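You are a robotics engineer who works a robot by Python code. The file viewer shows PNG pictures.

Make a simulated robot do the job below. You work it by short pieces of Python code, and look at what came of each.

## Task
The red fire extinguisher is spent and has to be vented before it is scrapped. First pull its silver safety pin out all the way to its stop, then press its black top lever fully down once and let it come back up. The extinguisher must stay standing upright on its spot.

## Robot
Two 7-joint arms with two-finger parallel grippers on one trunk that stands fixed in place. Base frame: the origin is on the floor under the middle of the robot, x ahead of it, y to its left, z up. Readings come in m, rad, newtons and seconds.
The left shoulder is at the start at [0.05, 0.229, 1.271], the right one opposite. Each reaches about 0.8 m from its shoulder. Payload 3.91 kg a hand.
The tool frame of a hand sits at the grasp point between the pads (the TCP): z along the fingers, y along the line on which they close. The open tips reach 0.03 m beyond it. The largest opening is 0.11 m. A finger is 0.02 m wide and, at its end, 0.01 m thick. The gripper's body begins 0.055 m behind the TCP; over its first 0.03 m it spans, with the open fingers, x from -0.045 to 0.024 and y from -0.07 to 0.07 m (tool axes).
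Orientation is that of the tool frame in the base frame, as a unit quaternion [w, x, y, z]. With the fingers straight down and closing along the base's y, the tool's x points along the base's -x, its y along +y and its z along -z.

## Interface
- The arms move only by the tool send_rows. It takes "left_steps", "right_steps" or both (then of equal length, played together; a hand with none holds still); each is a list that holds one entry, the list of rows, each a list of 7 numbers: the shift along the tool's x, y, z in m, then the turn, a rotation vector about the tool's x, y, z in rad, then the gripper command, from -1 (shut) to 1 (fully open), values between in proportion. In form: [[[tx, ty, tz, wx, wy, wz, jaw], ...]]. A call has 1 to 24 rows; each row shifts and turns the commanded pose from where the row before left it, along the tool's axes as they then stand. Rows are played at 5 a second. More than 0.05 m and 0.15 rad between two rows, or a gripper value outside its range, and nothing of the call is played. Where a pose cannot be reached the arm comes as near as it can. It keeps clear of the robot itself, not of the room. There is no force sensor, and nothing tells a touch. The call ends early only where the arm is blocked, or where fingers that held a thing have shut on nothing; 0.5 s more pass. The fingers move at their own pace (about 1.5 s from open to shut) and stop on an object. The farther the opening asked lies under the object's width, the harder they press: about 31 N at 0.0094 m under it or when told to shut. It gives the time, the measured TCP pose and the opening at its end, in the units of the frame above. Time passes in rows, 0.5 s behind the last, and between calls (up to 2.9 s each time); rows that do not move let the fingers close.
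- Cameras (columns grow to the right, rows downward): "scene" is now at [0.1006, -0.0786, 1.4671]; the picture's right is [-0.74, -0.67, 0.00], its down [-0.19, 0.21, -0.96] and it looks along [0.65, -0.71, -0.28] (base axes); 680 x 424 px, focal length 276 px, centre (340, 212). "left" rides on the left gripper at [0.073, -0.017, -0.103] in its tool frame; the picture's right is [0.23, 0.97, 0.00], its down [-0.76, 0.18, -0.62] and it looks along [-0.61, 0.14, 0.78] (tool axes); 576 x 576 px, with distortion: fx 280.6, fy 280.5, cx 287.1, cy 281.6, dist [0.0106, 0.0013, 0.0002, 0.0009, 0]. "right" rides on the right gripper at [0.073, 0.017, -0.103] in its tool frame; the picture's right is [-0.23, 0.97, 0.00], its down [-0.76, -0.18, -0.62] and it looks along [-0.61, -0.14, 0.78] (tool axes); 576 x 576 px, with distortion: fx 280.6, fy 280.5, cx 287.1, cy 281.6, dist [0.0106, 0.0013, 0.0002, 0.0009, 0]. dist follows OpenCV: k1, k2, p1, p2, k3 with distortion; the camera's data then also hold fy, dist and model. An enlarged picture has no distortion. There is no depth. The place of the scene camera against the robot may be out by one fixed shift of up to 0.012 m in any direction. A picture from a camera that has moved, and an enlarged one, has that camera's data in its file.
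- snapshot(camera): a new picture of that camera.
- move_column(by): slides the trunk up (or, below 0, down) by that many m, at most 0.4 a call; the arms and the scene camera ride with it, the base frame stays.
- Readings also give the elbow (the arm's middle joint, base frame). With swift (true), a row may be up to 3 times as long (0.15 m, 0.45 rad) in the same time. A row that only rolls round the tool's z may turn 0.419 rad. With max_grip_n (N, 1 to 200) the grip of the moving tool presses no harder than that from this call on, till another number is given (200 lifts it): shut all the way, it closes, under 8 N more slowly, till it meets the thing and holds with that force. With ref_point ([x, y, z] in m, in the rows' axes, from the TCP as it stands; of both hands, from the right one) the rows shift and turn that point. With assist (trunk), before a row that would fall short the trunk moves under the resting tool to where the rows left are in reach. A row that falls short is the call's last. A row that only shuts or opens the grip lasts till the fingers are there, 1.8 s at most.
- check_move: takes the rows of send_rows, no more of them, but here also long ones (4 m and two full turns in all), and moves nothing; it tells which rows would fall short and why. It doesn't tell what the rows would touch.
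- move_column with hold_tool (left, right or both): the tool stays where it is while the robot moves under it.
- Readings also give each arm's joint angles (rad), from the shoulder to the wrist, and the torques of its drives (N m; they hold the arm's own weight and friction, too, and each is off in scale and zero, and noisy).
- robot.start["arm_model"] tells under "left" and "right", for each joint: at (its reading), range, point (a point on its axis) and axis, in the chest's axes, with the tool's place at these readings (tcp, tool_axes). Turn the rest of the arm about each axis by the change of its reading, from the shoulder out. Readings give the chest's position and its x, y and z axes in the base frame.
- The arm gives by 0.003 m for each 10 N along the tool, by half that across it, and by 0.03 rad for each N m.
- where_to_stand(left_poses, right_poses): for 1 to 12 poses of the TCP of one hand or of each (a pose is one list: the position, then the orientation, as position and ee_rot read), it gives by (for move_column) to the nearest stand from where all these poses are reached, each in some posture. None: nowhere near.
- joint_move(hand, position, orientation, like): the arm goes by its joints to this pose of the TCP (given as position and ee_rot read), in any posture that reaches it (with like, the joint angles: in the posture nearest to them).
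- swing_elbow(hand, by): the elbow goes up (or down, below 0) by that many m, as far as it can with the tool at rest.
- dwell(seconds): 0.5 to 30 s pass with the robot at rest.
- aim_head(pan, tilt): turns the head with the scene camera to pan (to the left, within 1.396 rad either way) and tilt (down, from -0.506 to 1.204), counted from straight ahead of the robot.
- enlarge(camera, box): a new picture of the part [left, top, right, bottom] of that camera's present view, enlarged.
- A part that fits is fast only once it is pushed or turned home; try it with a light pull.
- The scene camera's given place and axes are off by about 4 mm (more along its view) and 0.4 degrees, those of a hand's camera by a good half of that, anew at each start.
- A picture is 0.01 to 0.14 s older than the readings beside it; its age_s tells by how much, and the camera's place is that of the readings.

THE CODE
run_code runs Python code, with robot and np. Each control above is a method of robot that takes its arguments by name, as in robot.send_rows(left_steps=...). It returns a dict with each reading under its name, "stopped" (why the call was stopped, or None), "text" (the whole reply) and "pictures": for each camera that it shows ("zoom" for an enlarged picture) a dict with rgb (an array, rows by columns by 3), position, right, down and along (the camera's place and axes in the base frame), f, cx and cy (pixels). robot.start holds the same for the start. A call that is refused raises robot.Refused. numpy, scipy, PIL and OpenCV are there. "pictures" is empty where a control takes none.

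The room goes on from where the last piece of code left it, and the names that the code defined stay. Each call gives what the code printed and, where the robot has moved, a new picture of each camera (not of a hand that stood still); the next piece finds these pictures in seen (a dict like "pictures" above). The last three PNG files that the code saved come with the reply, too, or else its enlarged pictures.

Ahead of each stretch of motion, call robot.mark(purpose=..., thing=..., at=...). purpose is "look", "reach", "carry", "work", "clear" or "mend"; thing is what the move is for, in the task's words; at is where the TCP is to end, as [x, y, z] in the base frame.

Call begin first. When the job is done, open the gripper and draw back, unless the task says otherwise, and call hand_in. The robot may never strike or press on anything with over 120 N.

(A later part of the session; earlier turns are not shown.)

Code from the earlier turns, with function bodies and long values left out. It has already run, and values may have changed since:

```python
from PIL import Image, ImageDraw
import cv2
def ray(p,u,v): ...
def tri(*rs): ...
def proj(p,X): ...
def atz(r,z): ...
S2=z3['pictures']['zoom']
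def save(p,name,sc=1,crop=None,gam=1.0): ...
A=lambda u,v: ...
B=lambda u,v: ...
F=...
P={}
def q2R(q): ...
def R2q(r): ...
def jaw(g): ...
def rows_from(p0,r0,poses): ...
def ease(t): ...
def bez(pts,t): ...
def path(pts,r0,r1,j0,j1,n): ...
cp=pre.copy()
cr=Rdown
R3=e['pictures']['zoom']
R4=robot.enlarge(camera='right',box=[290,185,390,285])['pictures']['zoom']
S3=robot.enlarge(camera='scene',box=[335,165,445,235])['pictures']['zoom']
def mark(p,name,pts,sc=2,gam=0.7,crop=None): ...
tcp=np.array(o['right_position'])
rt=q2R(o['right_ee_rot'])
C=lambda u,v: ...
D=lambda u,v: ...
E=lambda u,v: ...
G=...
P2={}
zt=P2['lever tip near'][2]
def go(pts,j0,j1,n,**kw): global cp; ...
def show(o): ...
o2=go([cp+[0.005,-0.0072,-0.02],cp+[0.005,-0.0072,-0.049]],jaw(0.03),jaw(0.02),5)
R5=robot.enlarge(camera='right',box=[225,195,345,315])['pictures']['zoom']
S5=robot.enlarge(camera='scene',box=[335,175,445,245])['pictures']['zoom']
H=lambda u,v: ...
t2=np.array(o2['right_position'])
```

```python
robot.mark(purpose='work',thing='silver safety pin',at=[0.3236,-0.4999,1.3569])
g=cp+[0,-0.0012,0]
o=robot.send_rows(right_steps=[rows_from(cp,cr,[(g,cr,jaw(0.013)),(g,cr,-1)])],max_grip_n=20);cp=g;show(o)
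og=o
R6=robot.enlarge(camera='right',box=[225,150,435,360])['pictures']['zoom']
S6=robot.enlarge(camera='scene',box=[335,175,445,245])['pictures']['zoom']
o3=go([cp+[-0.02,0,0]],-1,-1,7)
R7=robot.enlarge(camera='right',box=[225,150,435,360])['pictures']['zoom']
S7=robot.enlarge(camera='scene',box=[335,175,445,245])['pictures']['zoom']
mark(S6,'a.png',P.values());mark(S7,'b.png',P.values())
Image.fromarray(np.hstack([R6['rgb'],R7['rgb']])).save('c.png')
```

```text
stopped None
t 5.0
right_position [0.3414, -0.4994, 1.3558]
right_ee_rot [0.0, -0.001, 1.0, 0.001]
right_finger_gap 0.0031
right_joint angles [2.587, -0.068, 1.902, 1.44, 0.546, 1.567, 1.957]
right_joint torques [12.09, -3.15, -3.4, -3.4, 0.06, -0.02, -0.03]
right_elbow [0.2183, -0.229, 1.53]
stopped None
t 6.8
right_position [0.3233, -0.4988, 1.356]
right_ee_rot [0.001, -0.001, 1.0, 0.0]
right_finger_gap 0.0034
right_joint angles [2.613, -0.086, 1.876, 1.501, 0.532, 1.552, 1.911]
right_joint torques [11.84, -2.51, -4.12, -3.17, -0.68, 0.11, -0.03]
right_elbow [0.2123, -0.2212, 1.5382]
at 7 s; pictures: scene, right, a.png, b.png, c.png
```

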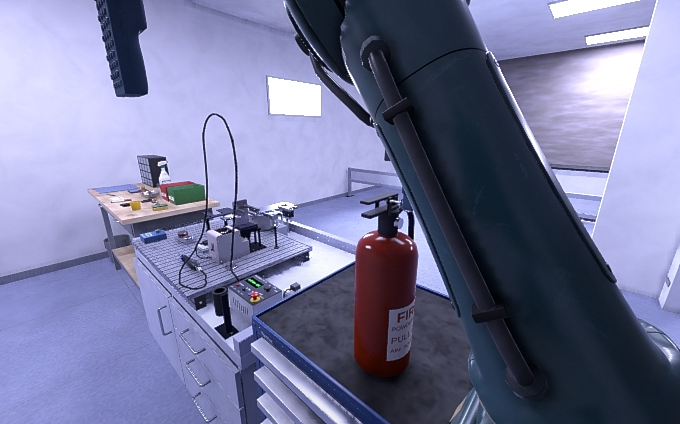

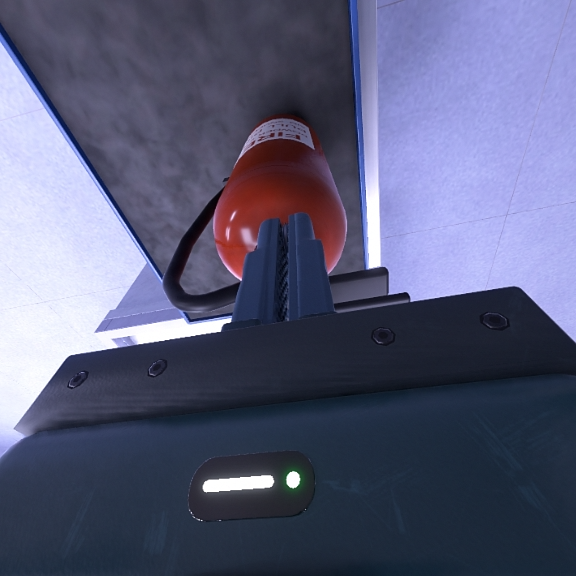

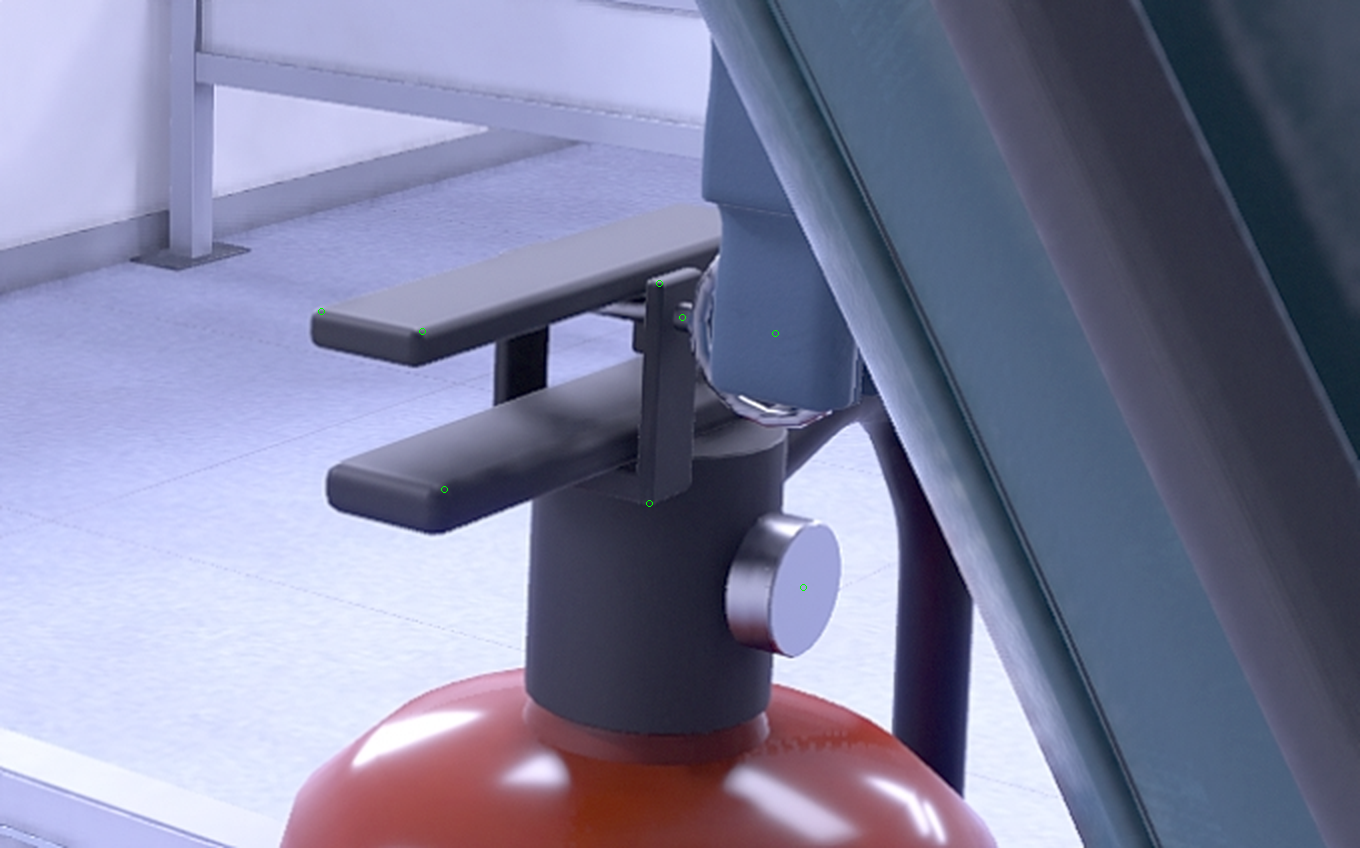

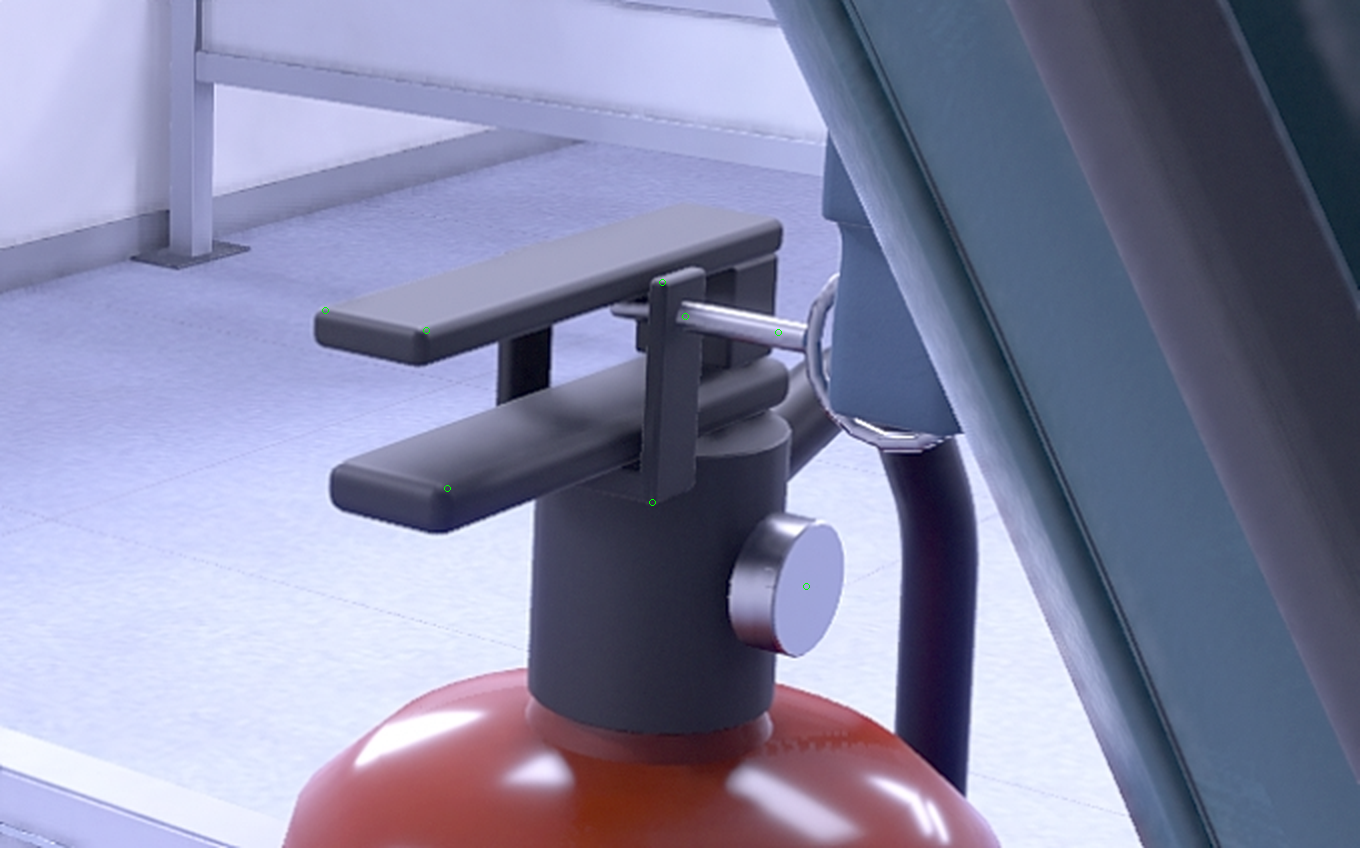

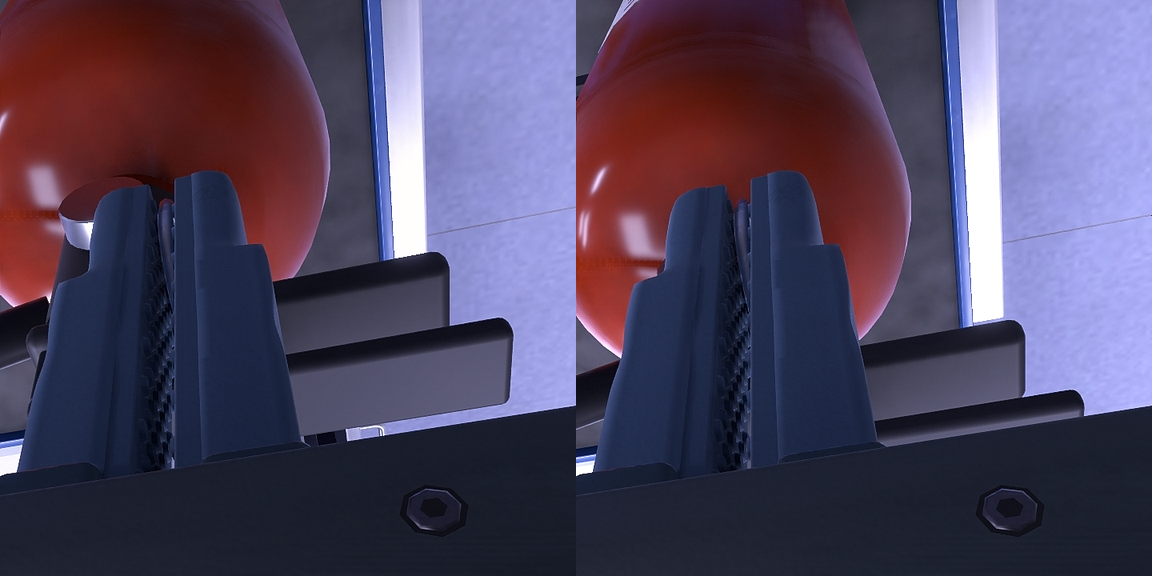

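```python
def shift(p0,p1,box,m=40):
    g0=cv2.cvtColor(p0['rgb'],cv2.COLOR_RGB2GRAY).astype(np.float32);g1=cv2.cvtColor(p1['rgb'],cv2.COLOR_RGB2GRAY).astype(np.float32)
    l,t,r,b=box;T=g0[t:b,l:r];l1,t1=max(l-m,0),max(t-m,0)
    res=cv2.matchTemplate(g1[t1:b+m,l1:r+m],T,cv2.TM_CCOEFF_NORMED);_,mx,_,(x,y)=cv2.minMaxLoc(res)
    def sub(a,b,c): return 0.5*(a-c)/(a-2*b+c)
    dx=sub(*res[y,x-1:x+2]) if 0<x<res.shape[1]-1 else 0;dy=sub(*res[y-1:y+2,x]) if 0<y<res.shape[0]-1 else 0
    return np.round([x+dx+l1-l,y+dy+t1-t,mx],2)
def look():
    S=robot.enlarge(camera='scene',box=[335,175,445,245])['pictures']['zoom']
    print('handle',shift(S5,S,(150,215,250,275)),'neck',shift(S5,S,(250,300,400,385)),'bg',shift(S5,S,(55,100,135,145)))
    return S
print('handle',shift(S5,S7,(150,215,250,275)),'neck',shift(S5,S7,(250,300,400,385)),'bg',shift(S5,S7,(55,100,135,145)))
robot.mark(purpose='work',thing='silver safety pin',at=[0.310,-0.4995,1.356])
o4=go([cp+[-0.013,0,0]],-1,-1,5)
S8=look();mark(S8,'a.png',P.values())
```

```text
handle [ 1.77 -0.09  1.  ] neck [1.54 0.02 1.  ] bg [-0.06 -0.3   0.99]
stopped None
t 8.2
right_position [0.3128, -0.5013, 1.3551]
right_ee_rot [0.004, -0.002, 1.0, 0.001]
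right_finger_gap 0.0034
right_joint angles [2.628, -0.094, 1.861, 1.534, 0.525, 1.541, 1.883]
right_joint torques [11.53, -2.4, -4.48, -2.78, -1.19, 0.13, -0.04]
right_elbow [0.2073, -0.2197, 1.5372]
handle [ 7.48 -0.18  1.  ] neck [ 6.22 -0.07  0.99] bg [ 0.06 -0.74  0.99]
at 8 s; pictures: scene, right, a.png
```

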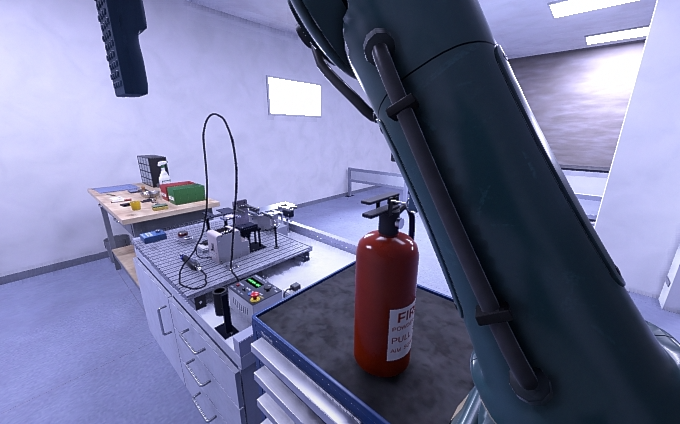

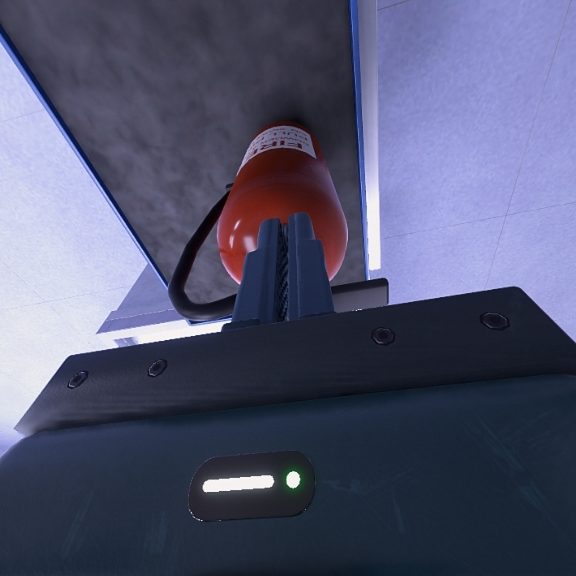

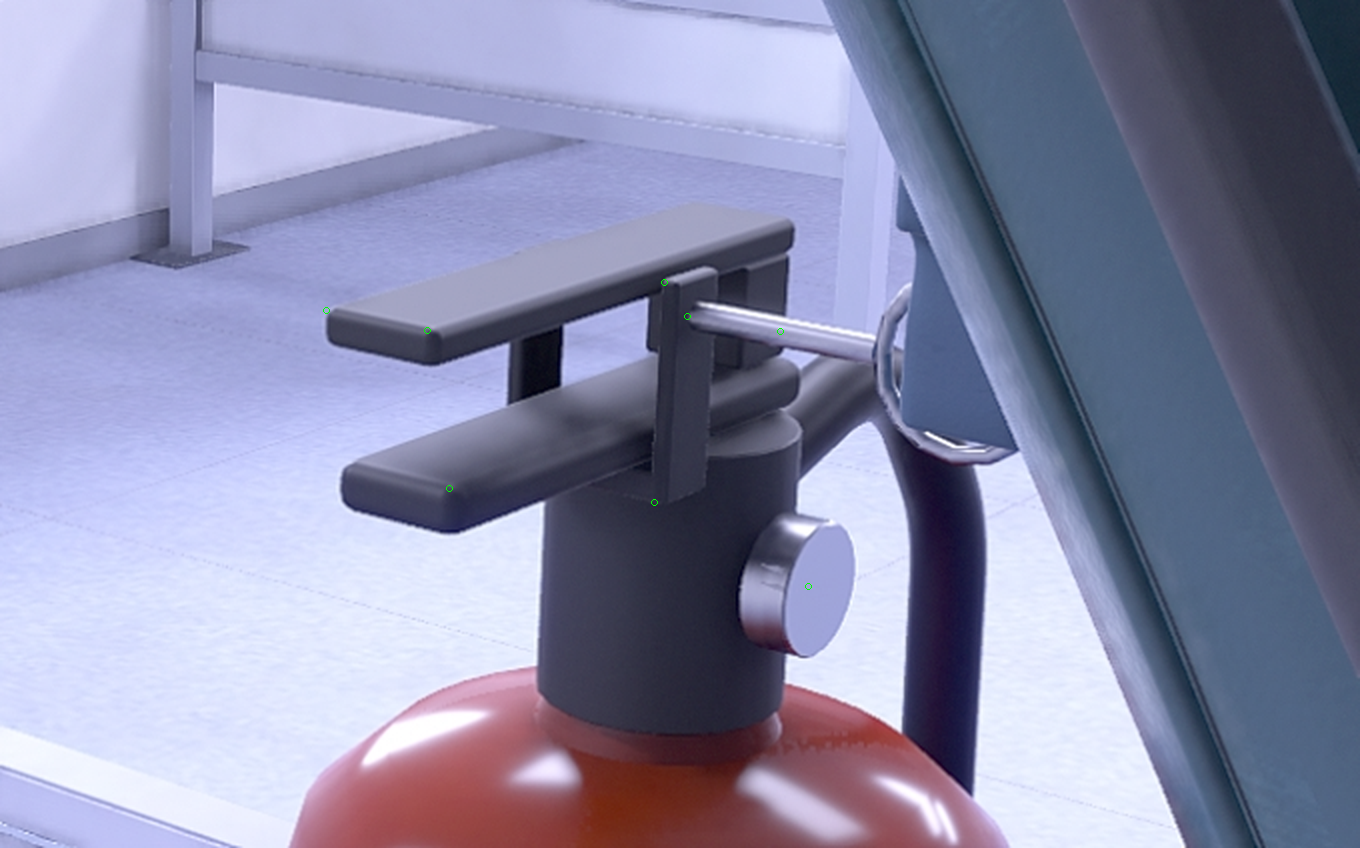

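```python
def aty(r,y):
    o,d=r;return o+d*(y-o[1])/d[1]
def sx(u,v): return aty(ray(S5,u/2,v/2),-0.4922)
for nm,a,b in [('start',(682,317),(692,322)),('20',(686,317),(805,340)),('33',(698,317),(873,352))]:
    print(nm,sx(*a),sx(*b),sx(*a)[0]-sx(*b)[0])
print('pin end',sx(616,309))
ims=[]
for S in (S6,S7,S8):
    a=(255*(S['rgb']/255.)**0.55).astype(np.uint8)[110:240,270:520]
    ims.append(cv2.resize(a,None,fx=4,fy=4,interpolation=cv2.INTER_CUBIC))
Image.fromarray(np.vstack(ims)).save('a.png')
Sb=robot.enlarge(camera='scene',box=[300,180,480,400])['pictures']['zoom']
print('base',shift(S2,Sb,(262,320,390,392)),'cart',shift(S2,Sb,(65,245,130,320)))
```

```text
start [ 0.3551 -0.4922  1.3485] [ 0.3534 -0.4922  1.3481] 0.001738724909484457
20 [ 0.3545 -0.4922  1.3486] [ 0.3346 -0.4922  1.3486] 0.01984140110972965
33 [ 0.3524 -0.4922  1.349 ] [ 0.3237 -0.4922  1.3487] 0.02868219055330412
pin end [ 0.3666 -0.4922  1.3479]
base [ 1.04 -0.02  1.  ] cart [ 0.69 -0.24  0.95]
at 8 s; pictures: a.png
```

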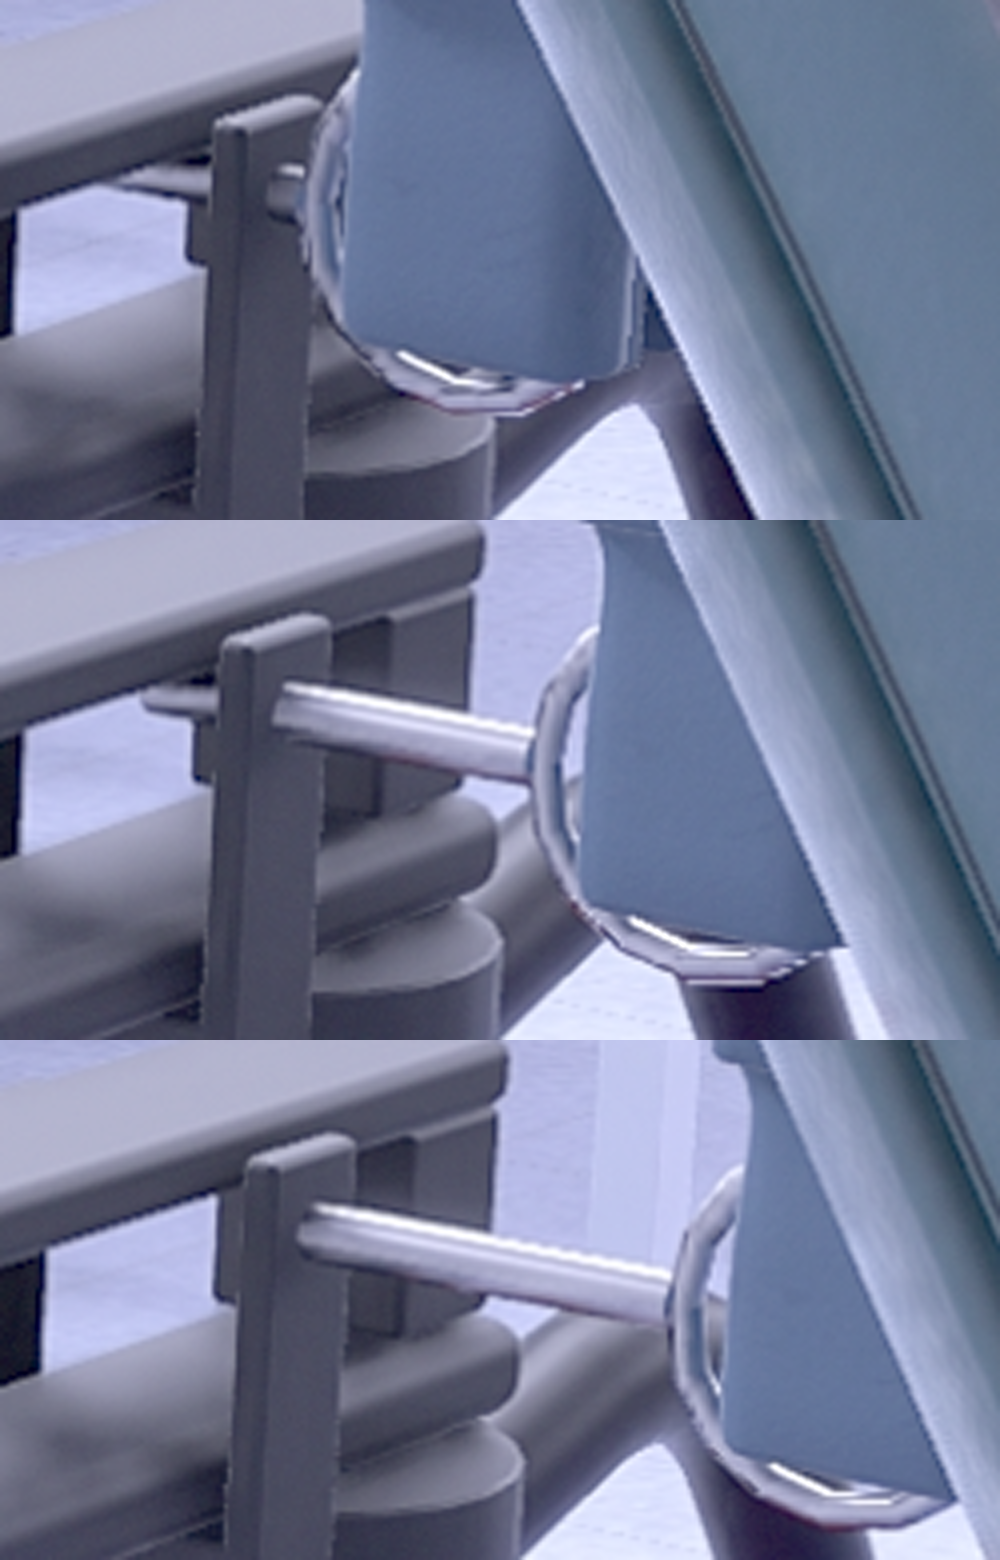

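```python
robot.mark(purpose='work',thing='silver safety pin',at=[0.309,-0.5,1.356])
o5=go([cp+[-0.003,0,0]],-1,-1,2)
S9=look();mark(S9,'b.png',P.values())
print('post',shift(S8,S9,(322,128,362,175),15),'ring',shift(S8,S9,(425,150,450,215),15))
ims=[]
for S in (S8,S9):
    a=(255*(S['rgb']/255.)**0.55).astype(np.uint8)[110:240,270:520]
    ims.append(cv2.resize(a,None,fx=4,fy=4,interpolation=cv2.INTER_CUBIC))
Image.fromarray(np.vstack(ims)).save('a.png')
```

```text
stopped None
t 8.9
right_position [0.3097, -0.5003, 1.3564]
right_ee_rot [0.006, -0.002, 1.0, 0.001]
right_finger_gap 0.0034
right_joint angles [2.646, -0.094, 1.873, 1.545, 0.511, 1.529, 1.888]
right_joint torques [11.59, -2.13, -4.27, -2.8, -1.45, 0.18, 0.05]
right_elbow [0.2024, -0.2198, 1.5397]
handle [13.99 -0.17  0.99] neck [10.94 -0.04  0.99] bg [ 0.05 -0.92  0.99]
post [ 5.9  -0.1   0.98] ring [7.02 0.18 0.94]
at 9 s; pictures: scene, b.png, a.png
```

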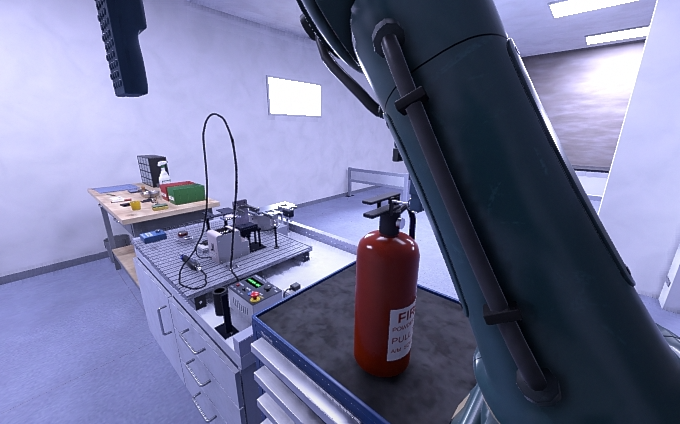

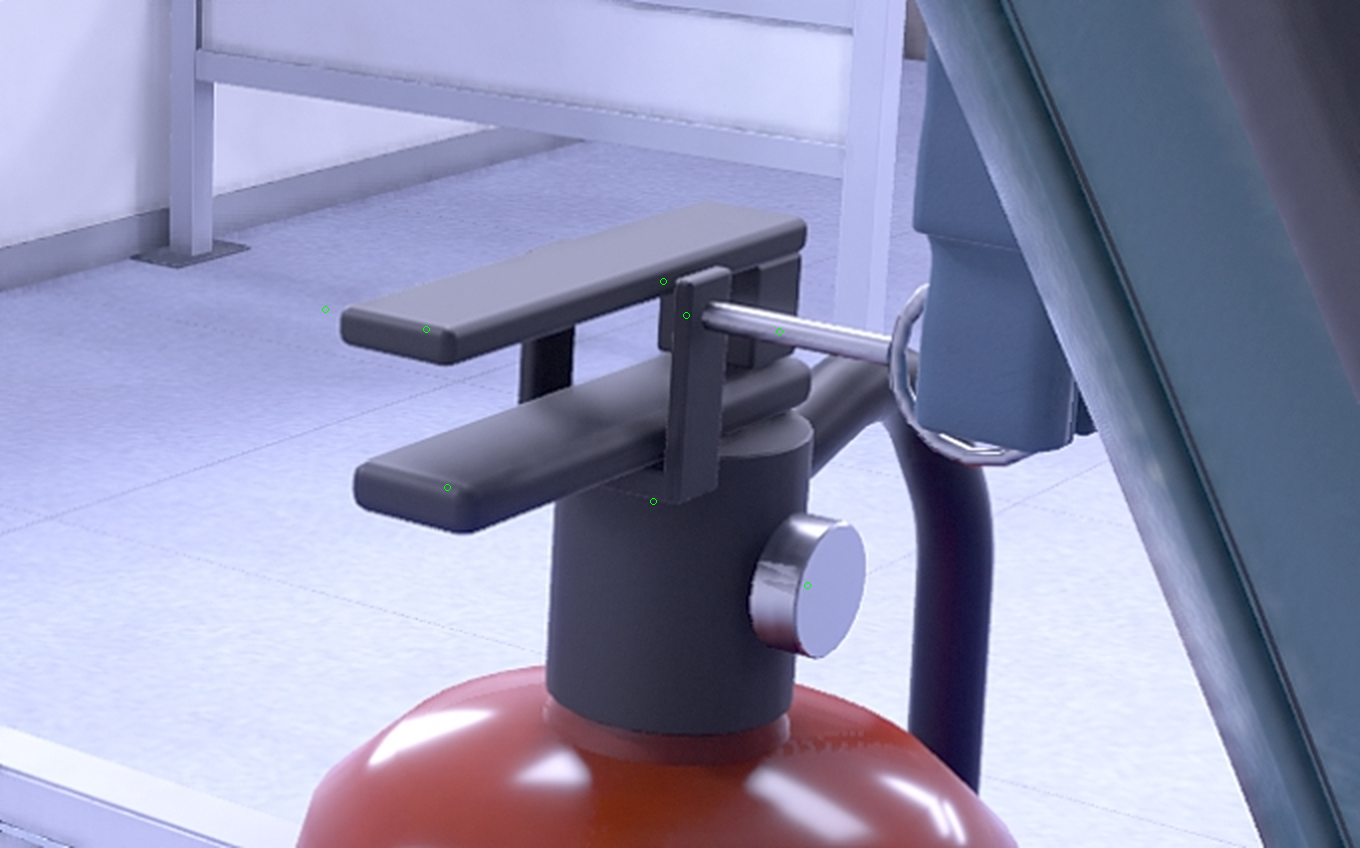

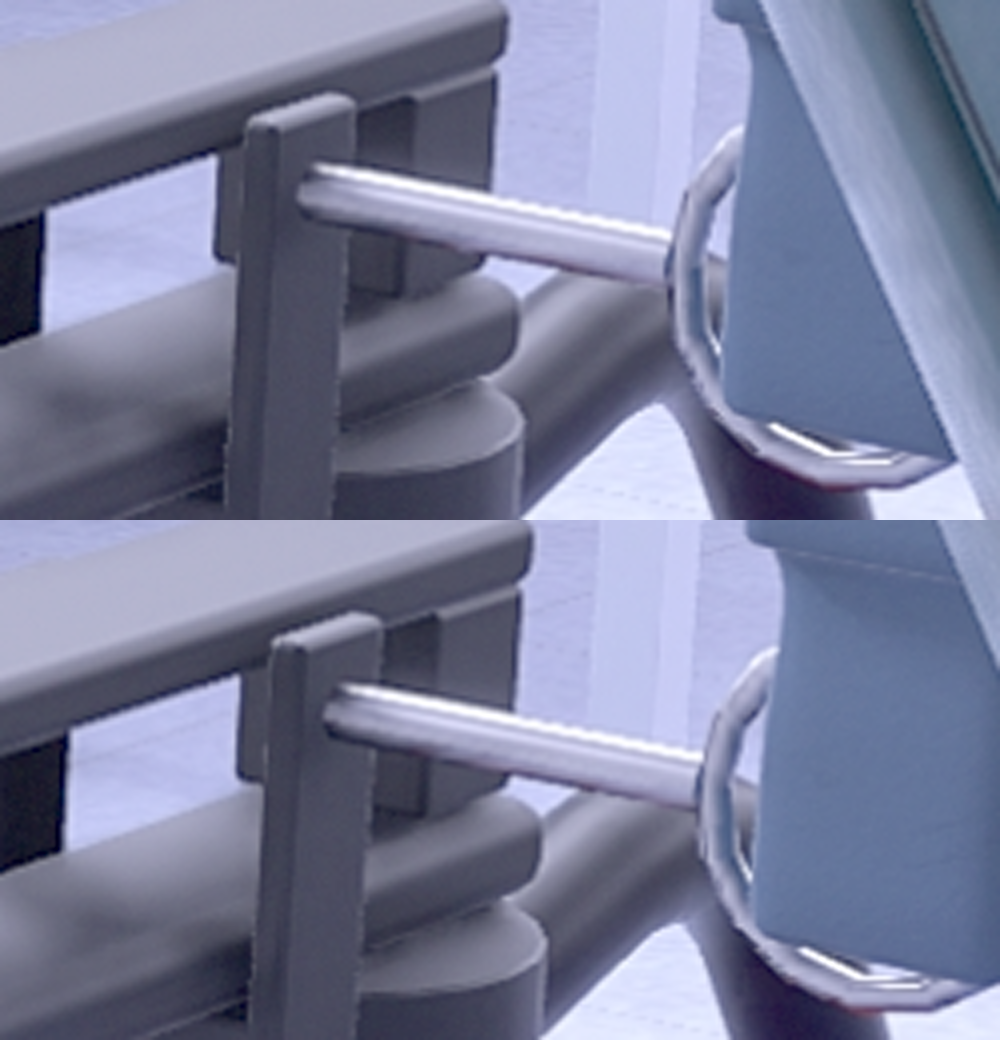

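```python
robot.mark(purpose='clear',thing='silver safety pin',at=[0.314,-0.5,1.393])
a=cp+[0.004,0,0];b=cp+[0.0075,0,0]
ps=[(a,cr,-1),(b,cr,-1),(b,cr,jaw(0.018))]+path([b,b+[0,0,0.037]],cr,cr,jaw(0.018),jaw(0.018),4)
o6=robot.send_rows(right_steps=[rows_from(cp,cr,ps)]);cp=ps[-1][0].copy();show(o6);print(cp)
S10=look();mark(S10,'a.png',P.values())
print('post',shift(S8,S10,(322,128,362,175),15),'ring',shift(S8,S10,(425,165,448,205),15))
print('finger at grasp',aty(ray(S5,858/2,403/2),-0.4922+0.003),aty(ray(S5,712/2,394/2),-0.4922+0.010))
```

```text
stopped None
t 10.8
right_position [0.3134, -0.5013, 1.3934]
right_ee_rot [0.003, -0.001, 1.0, 0.001]
right_finger_gap 0.0184
right_joint angles [2.648, -0.073, 1.838, 1.407, 0.501, 1.653, 1.918]
right_joint torques [10.8, -2.89, -3.03, -3.84, 0.07, 0.07, 0.01]
right_elbow [0.201, -0.2233, 1.5404]
[ 0.3135 -0.5006  1.393 ]
handle [0.48 0.36 0.99] neck [-0.24  0.08  1.  ] bg [0.02 0.08 1.  ]
post [-7.65  0.23  0.97] ring [-8.09 -0.35  0.97]
finger at grasp [ 0.3239 -0.4892  1.3418] [ 0.3434 -0.4822  1.341 ]
at 11 s; pictures: scene, right, a.png
```

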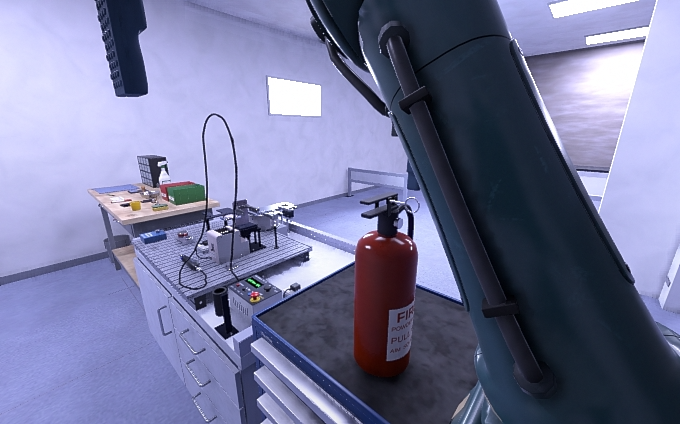

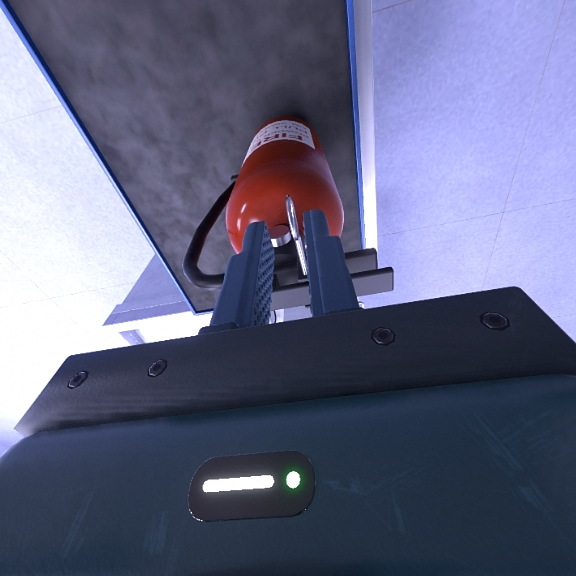

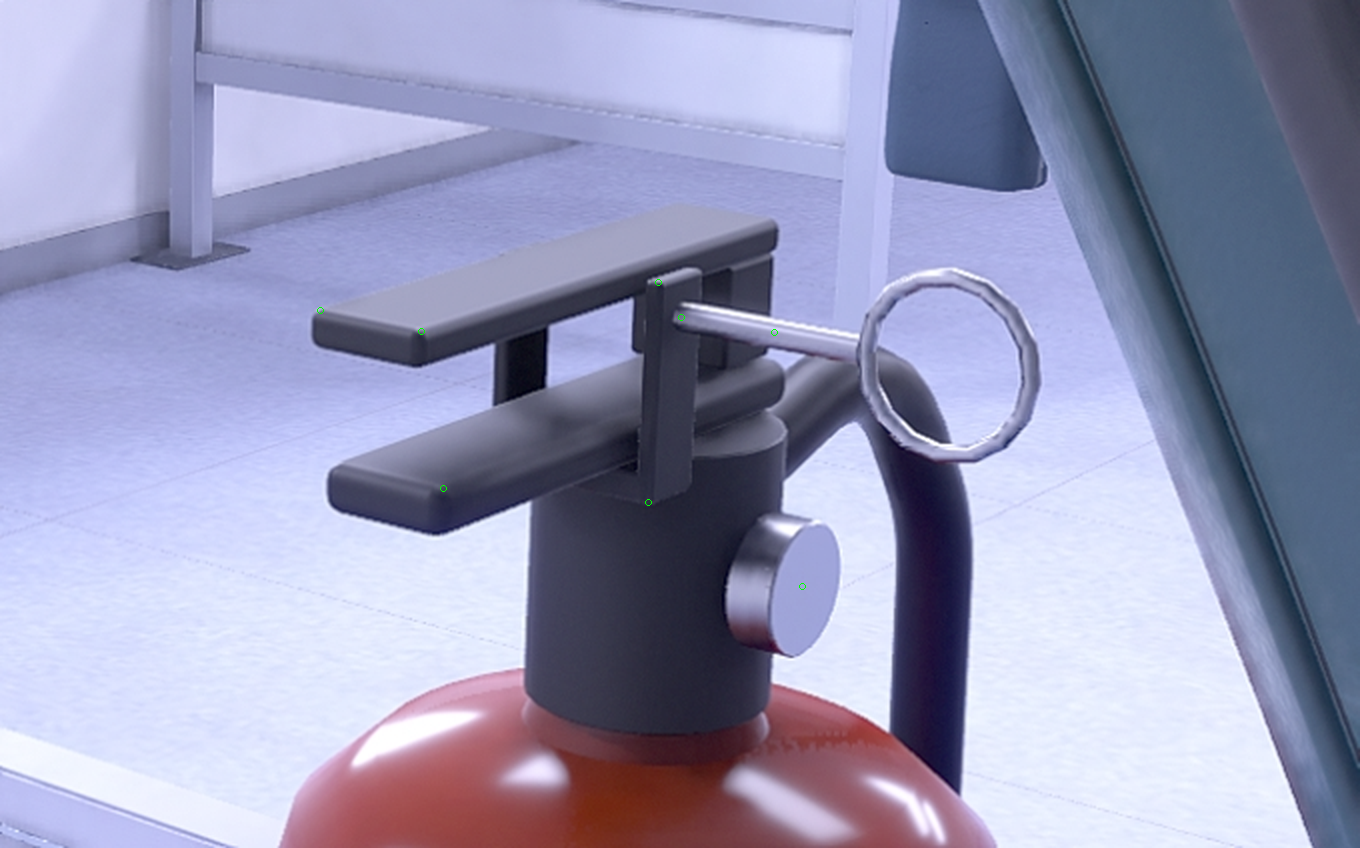

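```python
robot.mark(purpose='reach',thing='black top lever',at=[0.378,-0.456,1.38])
ps=path([cp,[0.345,-0.478,1.402],[0.378,-0.456,1.402],[0.378,-0.456,1.381]],cr,cr,-1,-1,7)
o7=robot.send_rows(right_steps=[rows_from(cp,cr,ps)]);cp=ps[-1][0].copy();show(o7)
S11=look();mark(S11,'a.png',P.values())
R11=robot.enlarge(camera='right',box=[130,130,350,350])['pictures']['zoom'];mark(R11,'b.png',P2.values())
```

```text
stopped None
t 12.7
right_position [0.3784, -0.456, 1.3825]
right_ee_rot [0.003, -0.001, 1.0, 0.001]
right_finger_gap 0.0
right_joint angles [2.56, -0.15, 1.929, 1.358, 0.6, 1.67, 2.066]
right_joint torques [13.19, -2.36, -3.54, -3.2, 0.08, -0.03, -0.06]
right_elbow [0.225, -0.2007, 1.5246]
handle [0.47 1.82 1.  ] neck [-1.34  2.42  0.55] bg [0.04 0.1  1.  ]
at 13 s; pictures: scene, right, a.png, b.png
```

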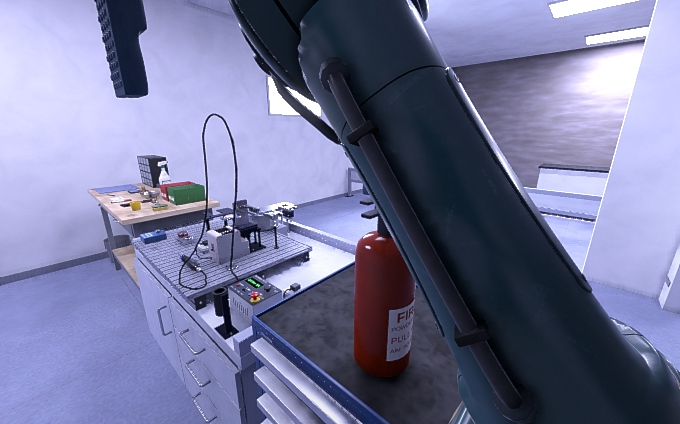

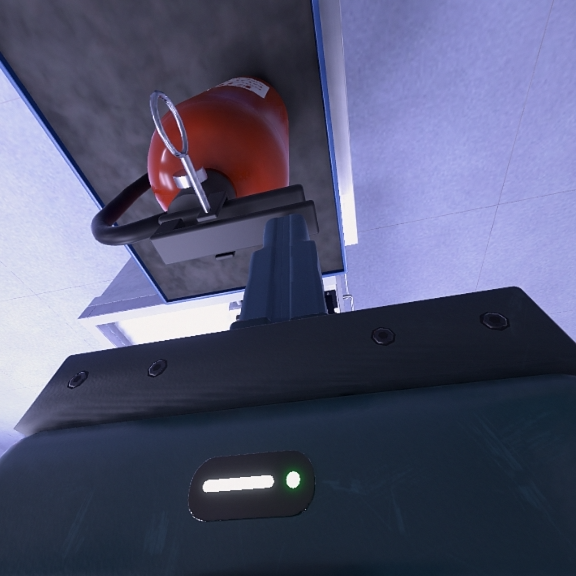

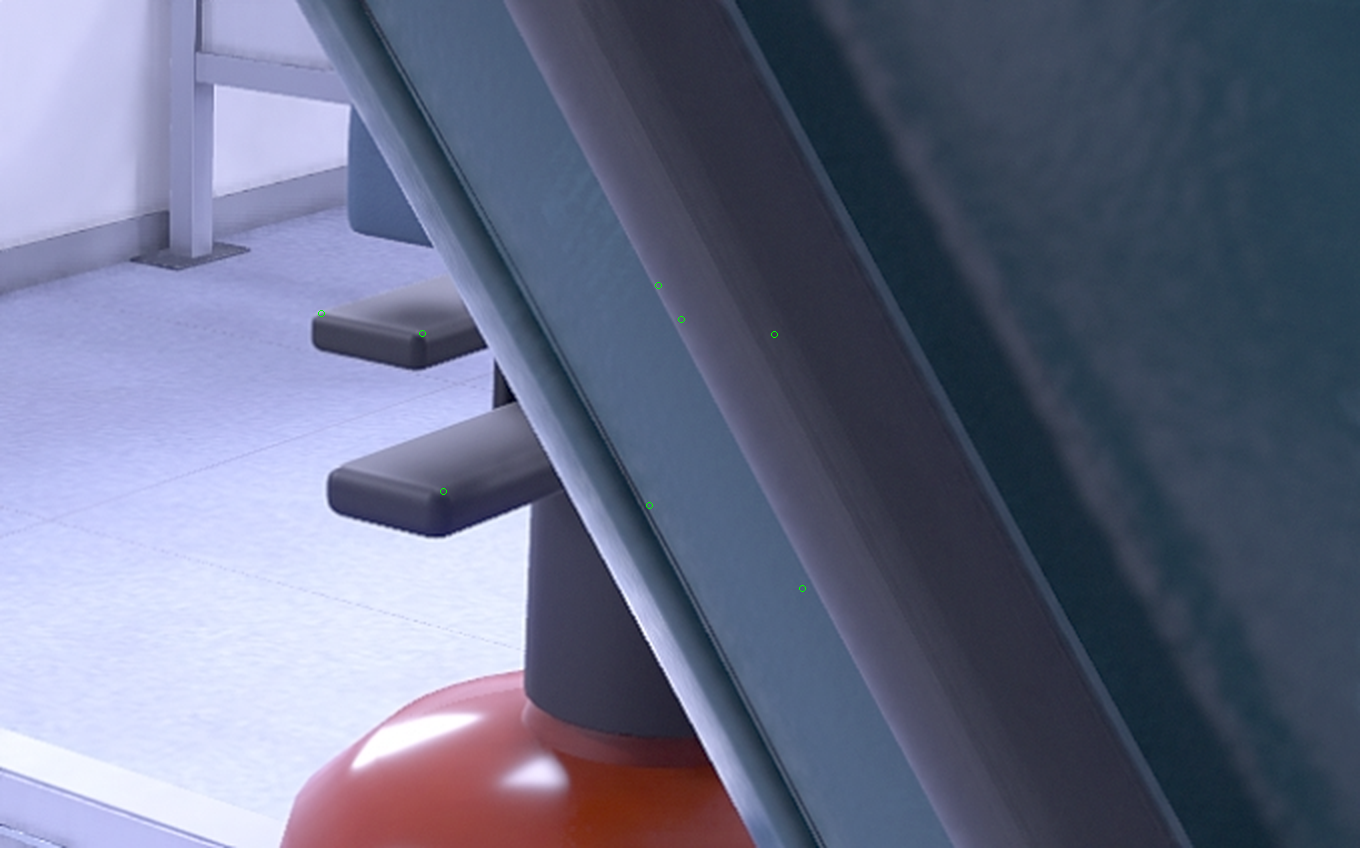

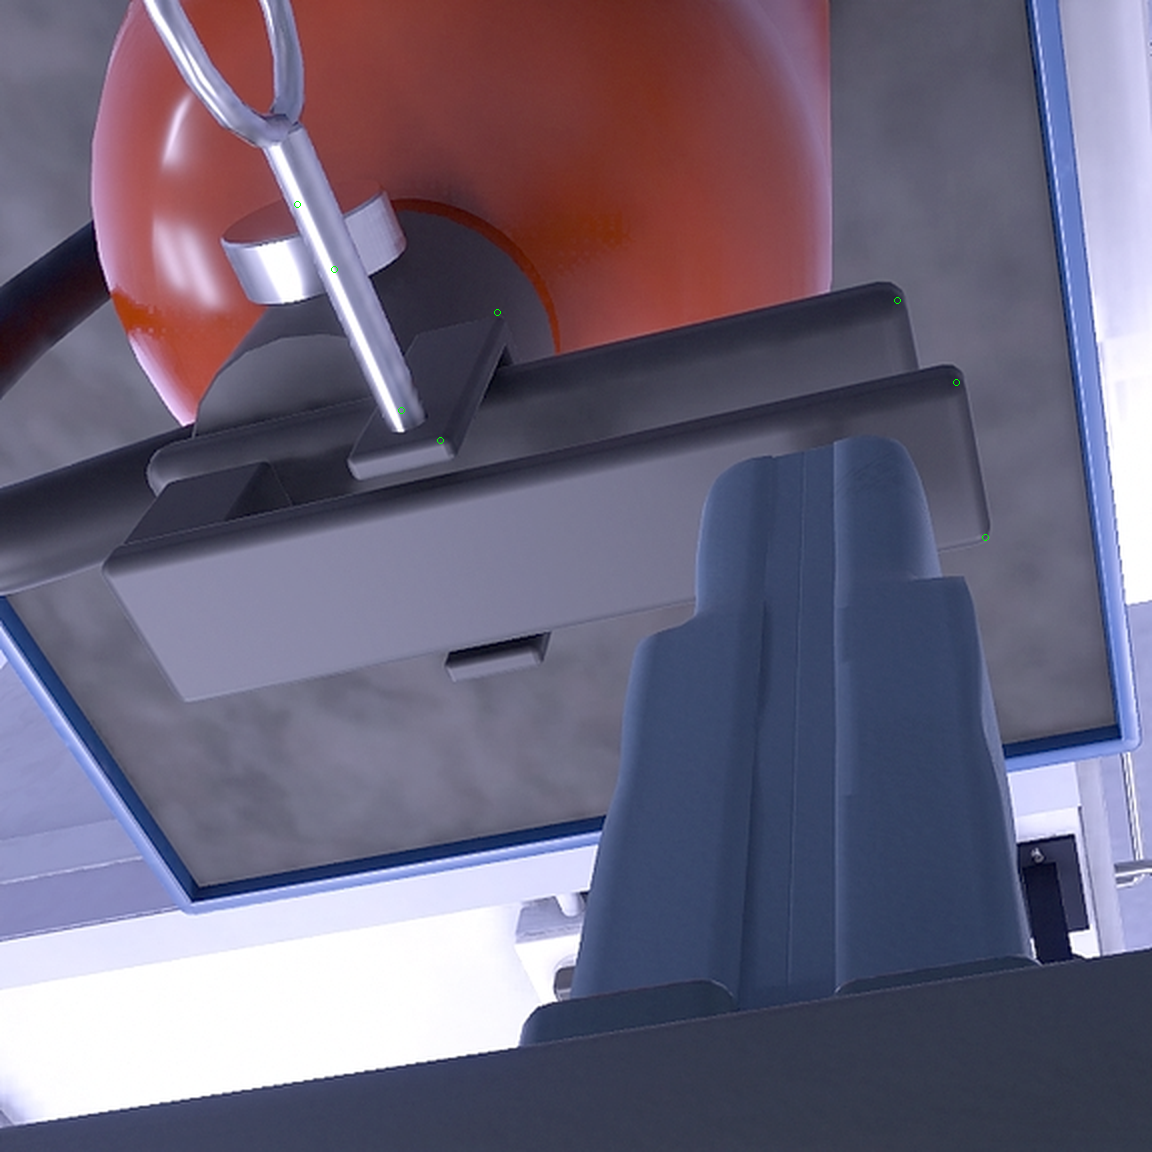

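```python
robot.mark(purpose='work',thing='black top lever',at=[0.378,-0.456,1.358])
o8=go([[0.378,-0.456,1.359]],-1,-1,7)
S12=look();mark(S12,'a.png',P.values())
R12=robot.enlarge(camera='right',box=[130,130,350,350])['pictures']['zoom'];mark(R12,'b.png',P2.values())
```

```text
stopped None
t 14.3
right_position [0.3782, -0.4541, 1.3671]
right_ee_rot [0.004, -0.001, 1.0, -0.003]
right_finger_gap 0.0
right_joint angles [2.541, -0.166, 1.929, 1.414, 0.62, 1.623, 2.047]
right_joint torques [7.34, 0.34, -1.54, -1.45, 0.18, -0.22, -0.01]
right_elbow [0.2302, -0.1944, 1.5219]
handle [-0.53  3.63  0.83] neck [-5.37  5.05  0.46] bg [-0.02  3.    0.99]
at 14 s; pictures: scene, right, a.png, b.png
```

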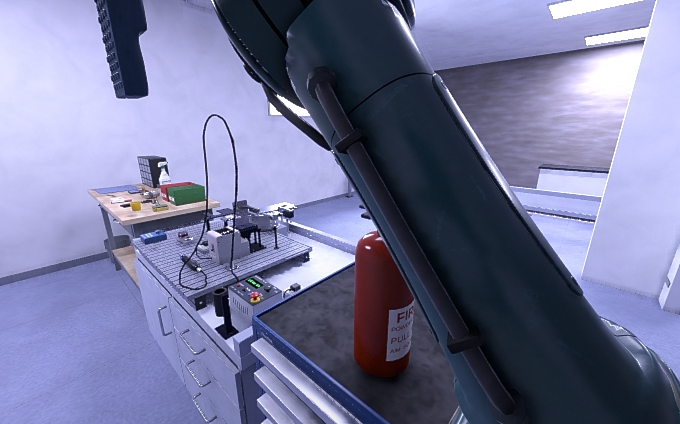

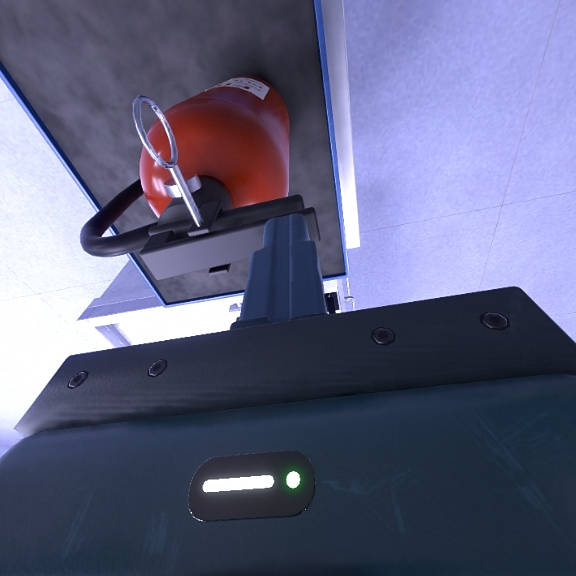

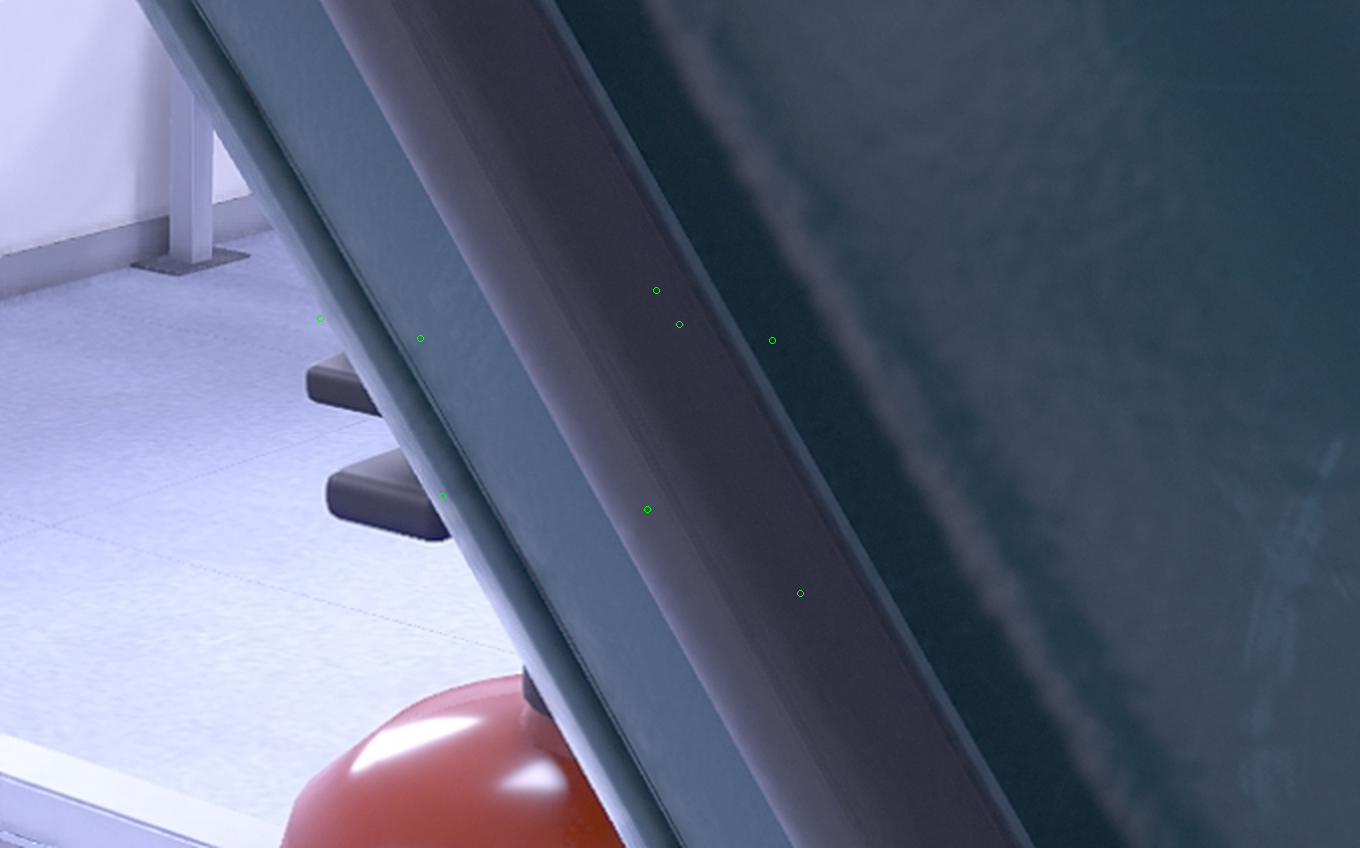

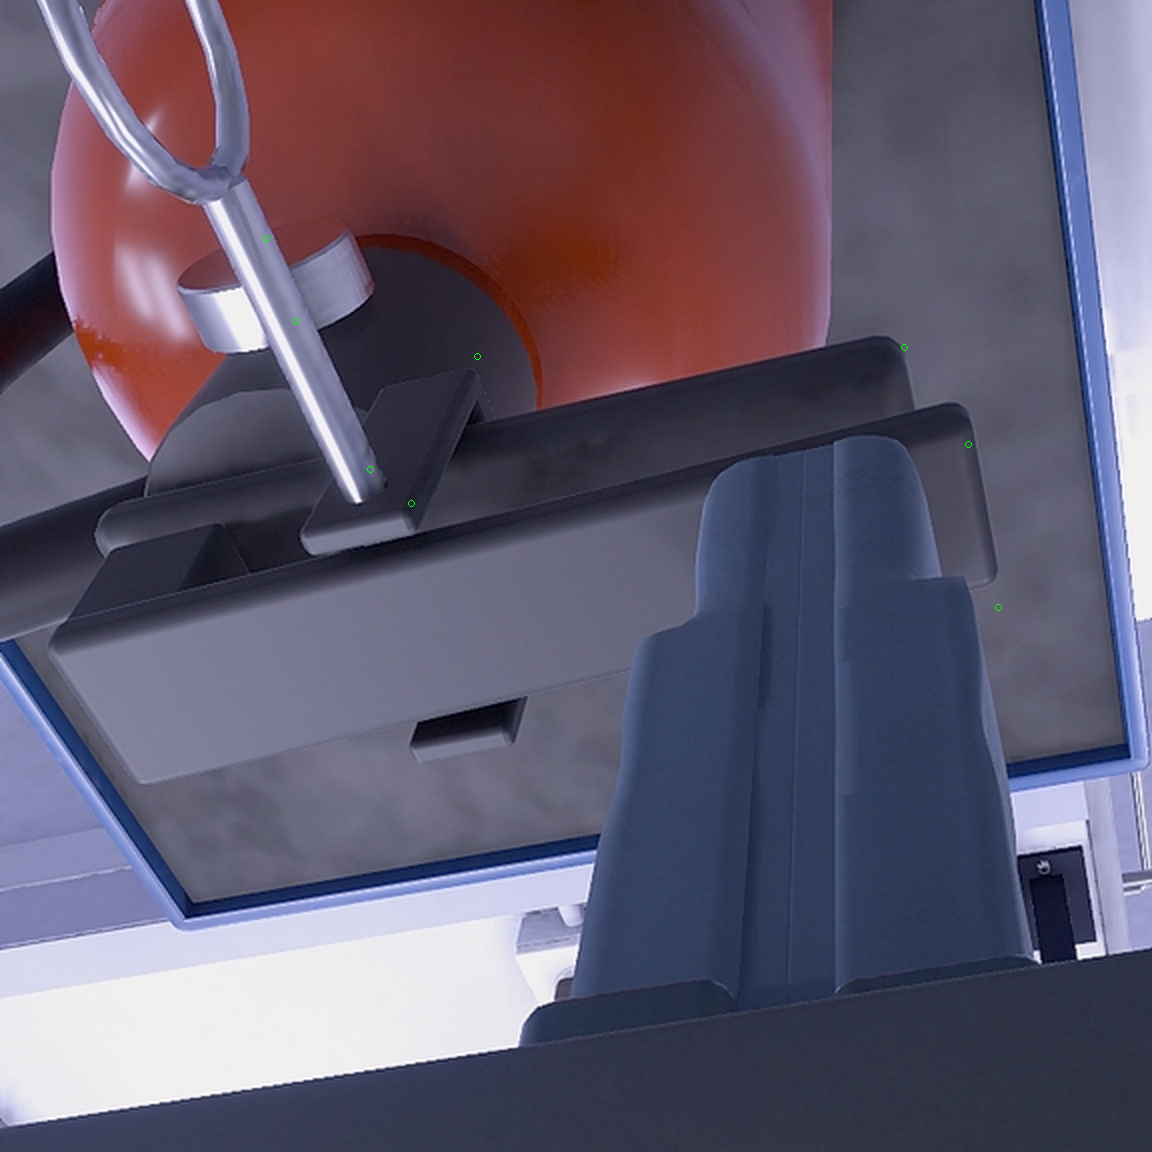

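```python
robot.mark(purpose='work',thing='black top lever',at=[0.378,-0.456,1.358])
o9=go([[0.378,-0.456,1.350]],-1,-1,4)
S13=look();mark(S13,'a.png',P.values())
R13=robot.enlarge(camera='right',box=[130,130,350,350])['pictures']['zoom'];mark(R13,'b.png',P2.values())
```

```text
stopped None
t 15.3
right_position [0.3772, -0.4541, 1.3597]
right_ee_rot [0.006, -0.002, 1.0, -0.006]
right_finger_gap 0.0
right_joint angles [2.552, -0.171, 1.95, 1.44, 0.613, 1.592, 2.049]
right_joint torques [4.78, 0.71, -0.62, 0.89, -0.13, 0.1, -0.08]
right_elbow [0.2273, -0.1936, 1.523]
handle [0.88 1.7  0.75] neck [-1.04  2.32  0.52] bg [-0.03  2.93  0.99]
at 15 s; pictures: scene, right, a.png, b.png
```

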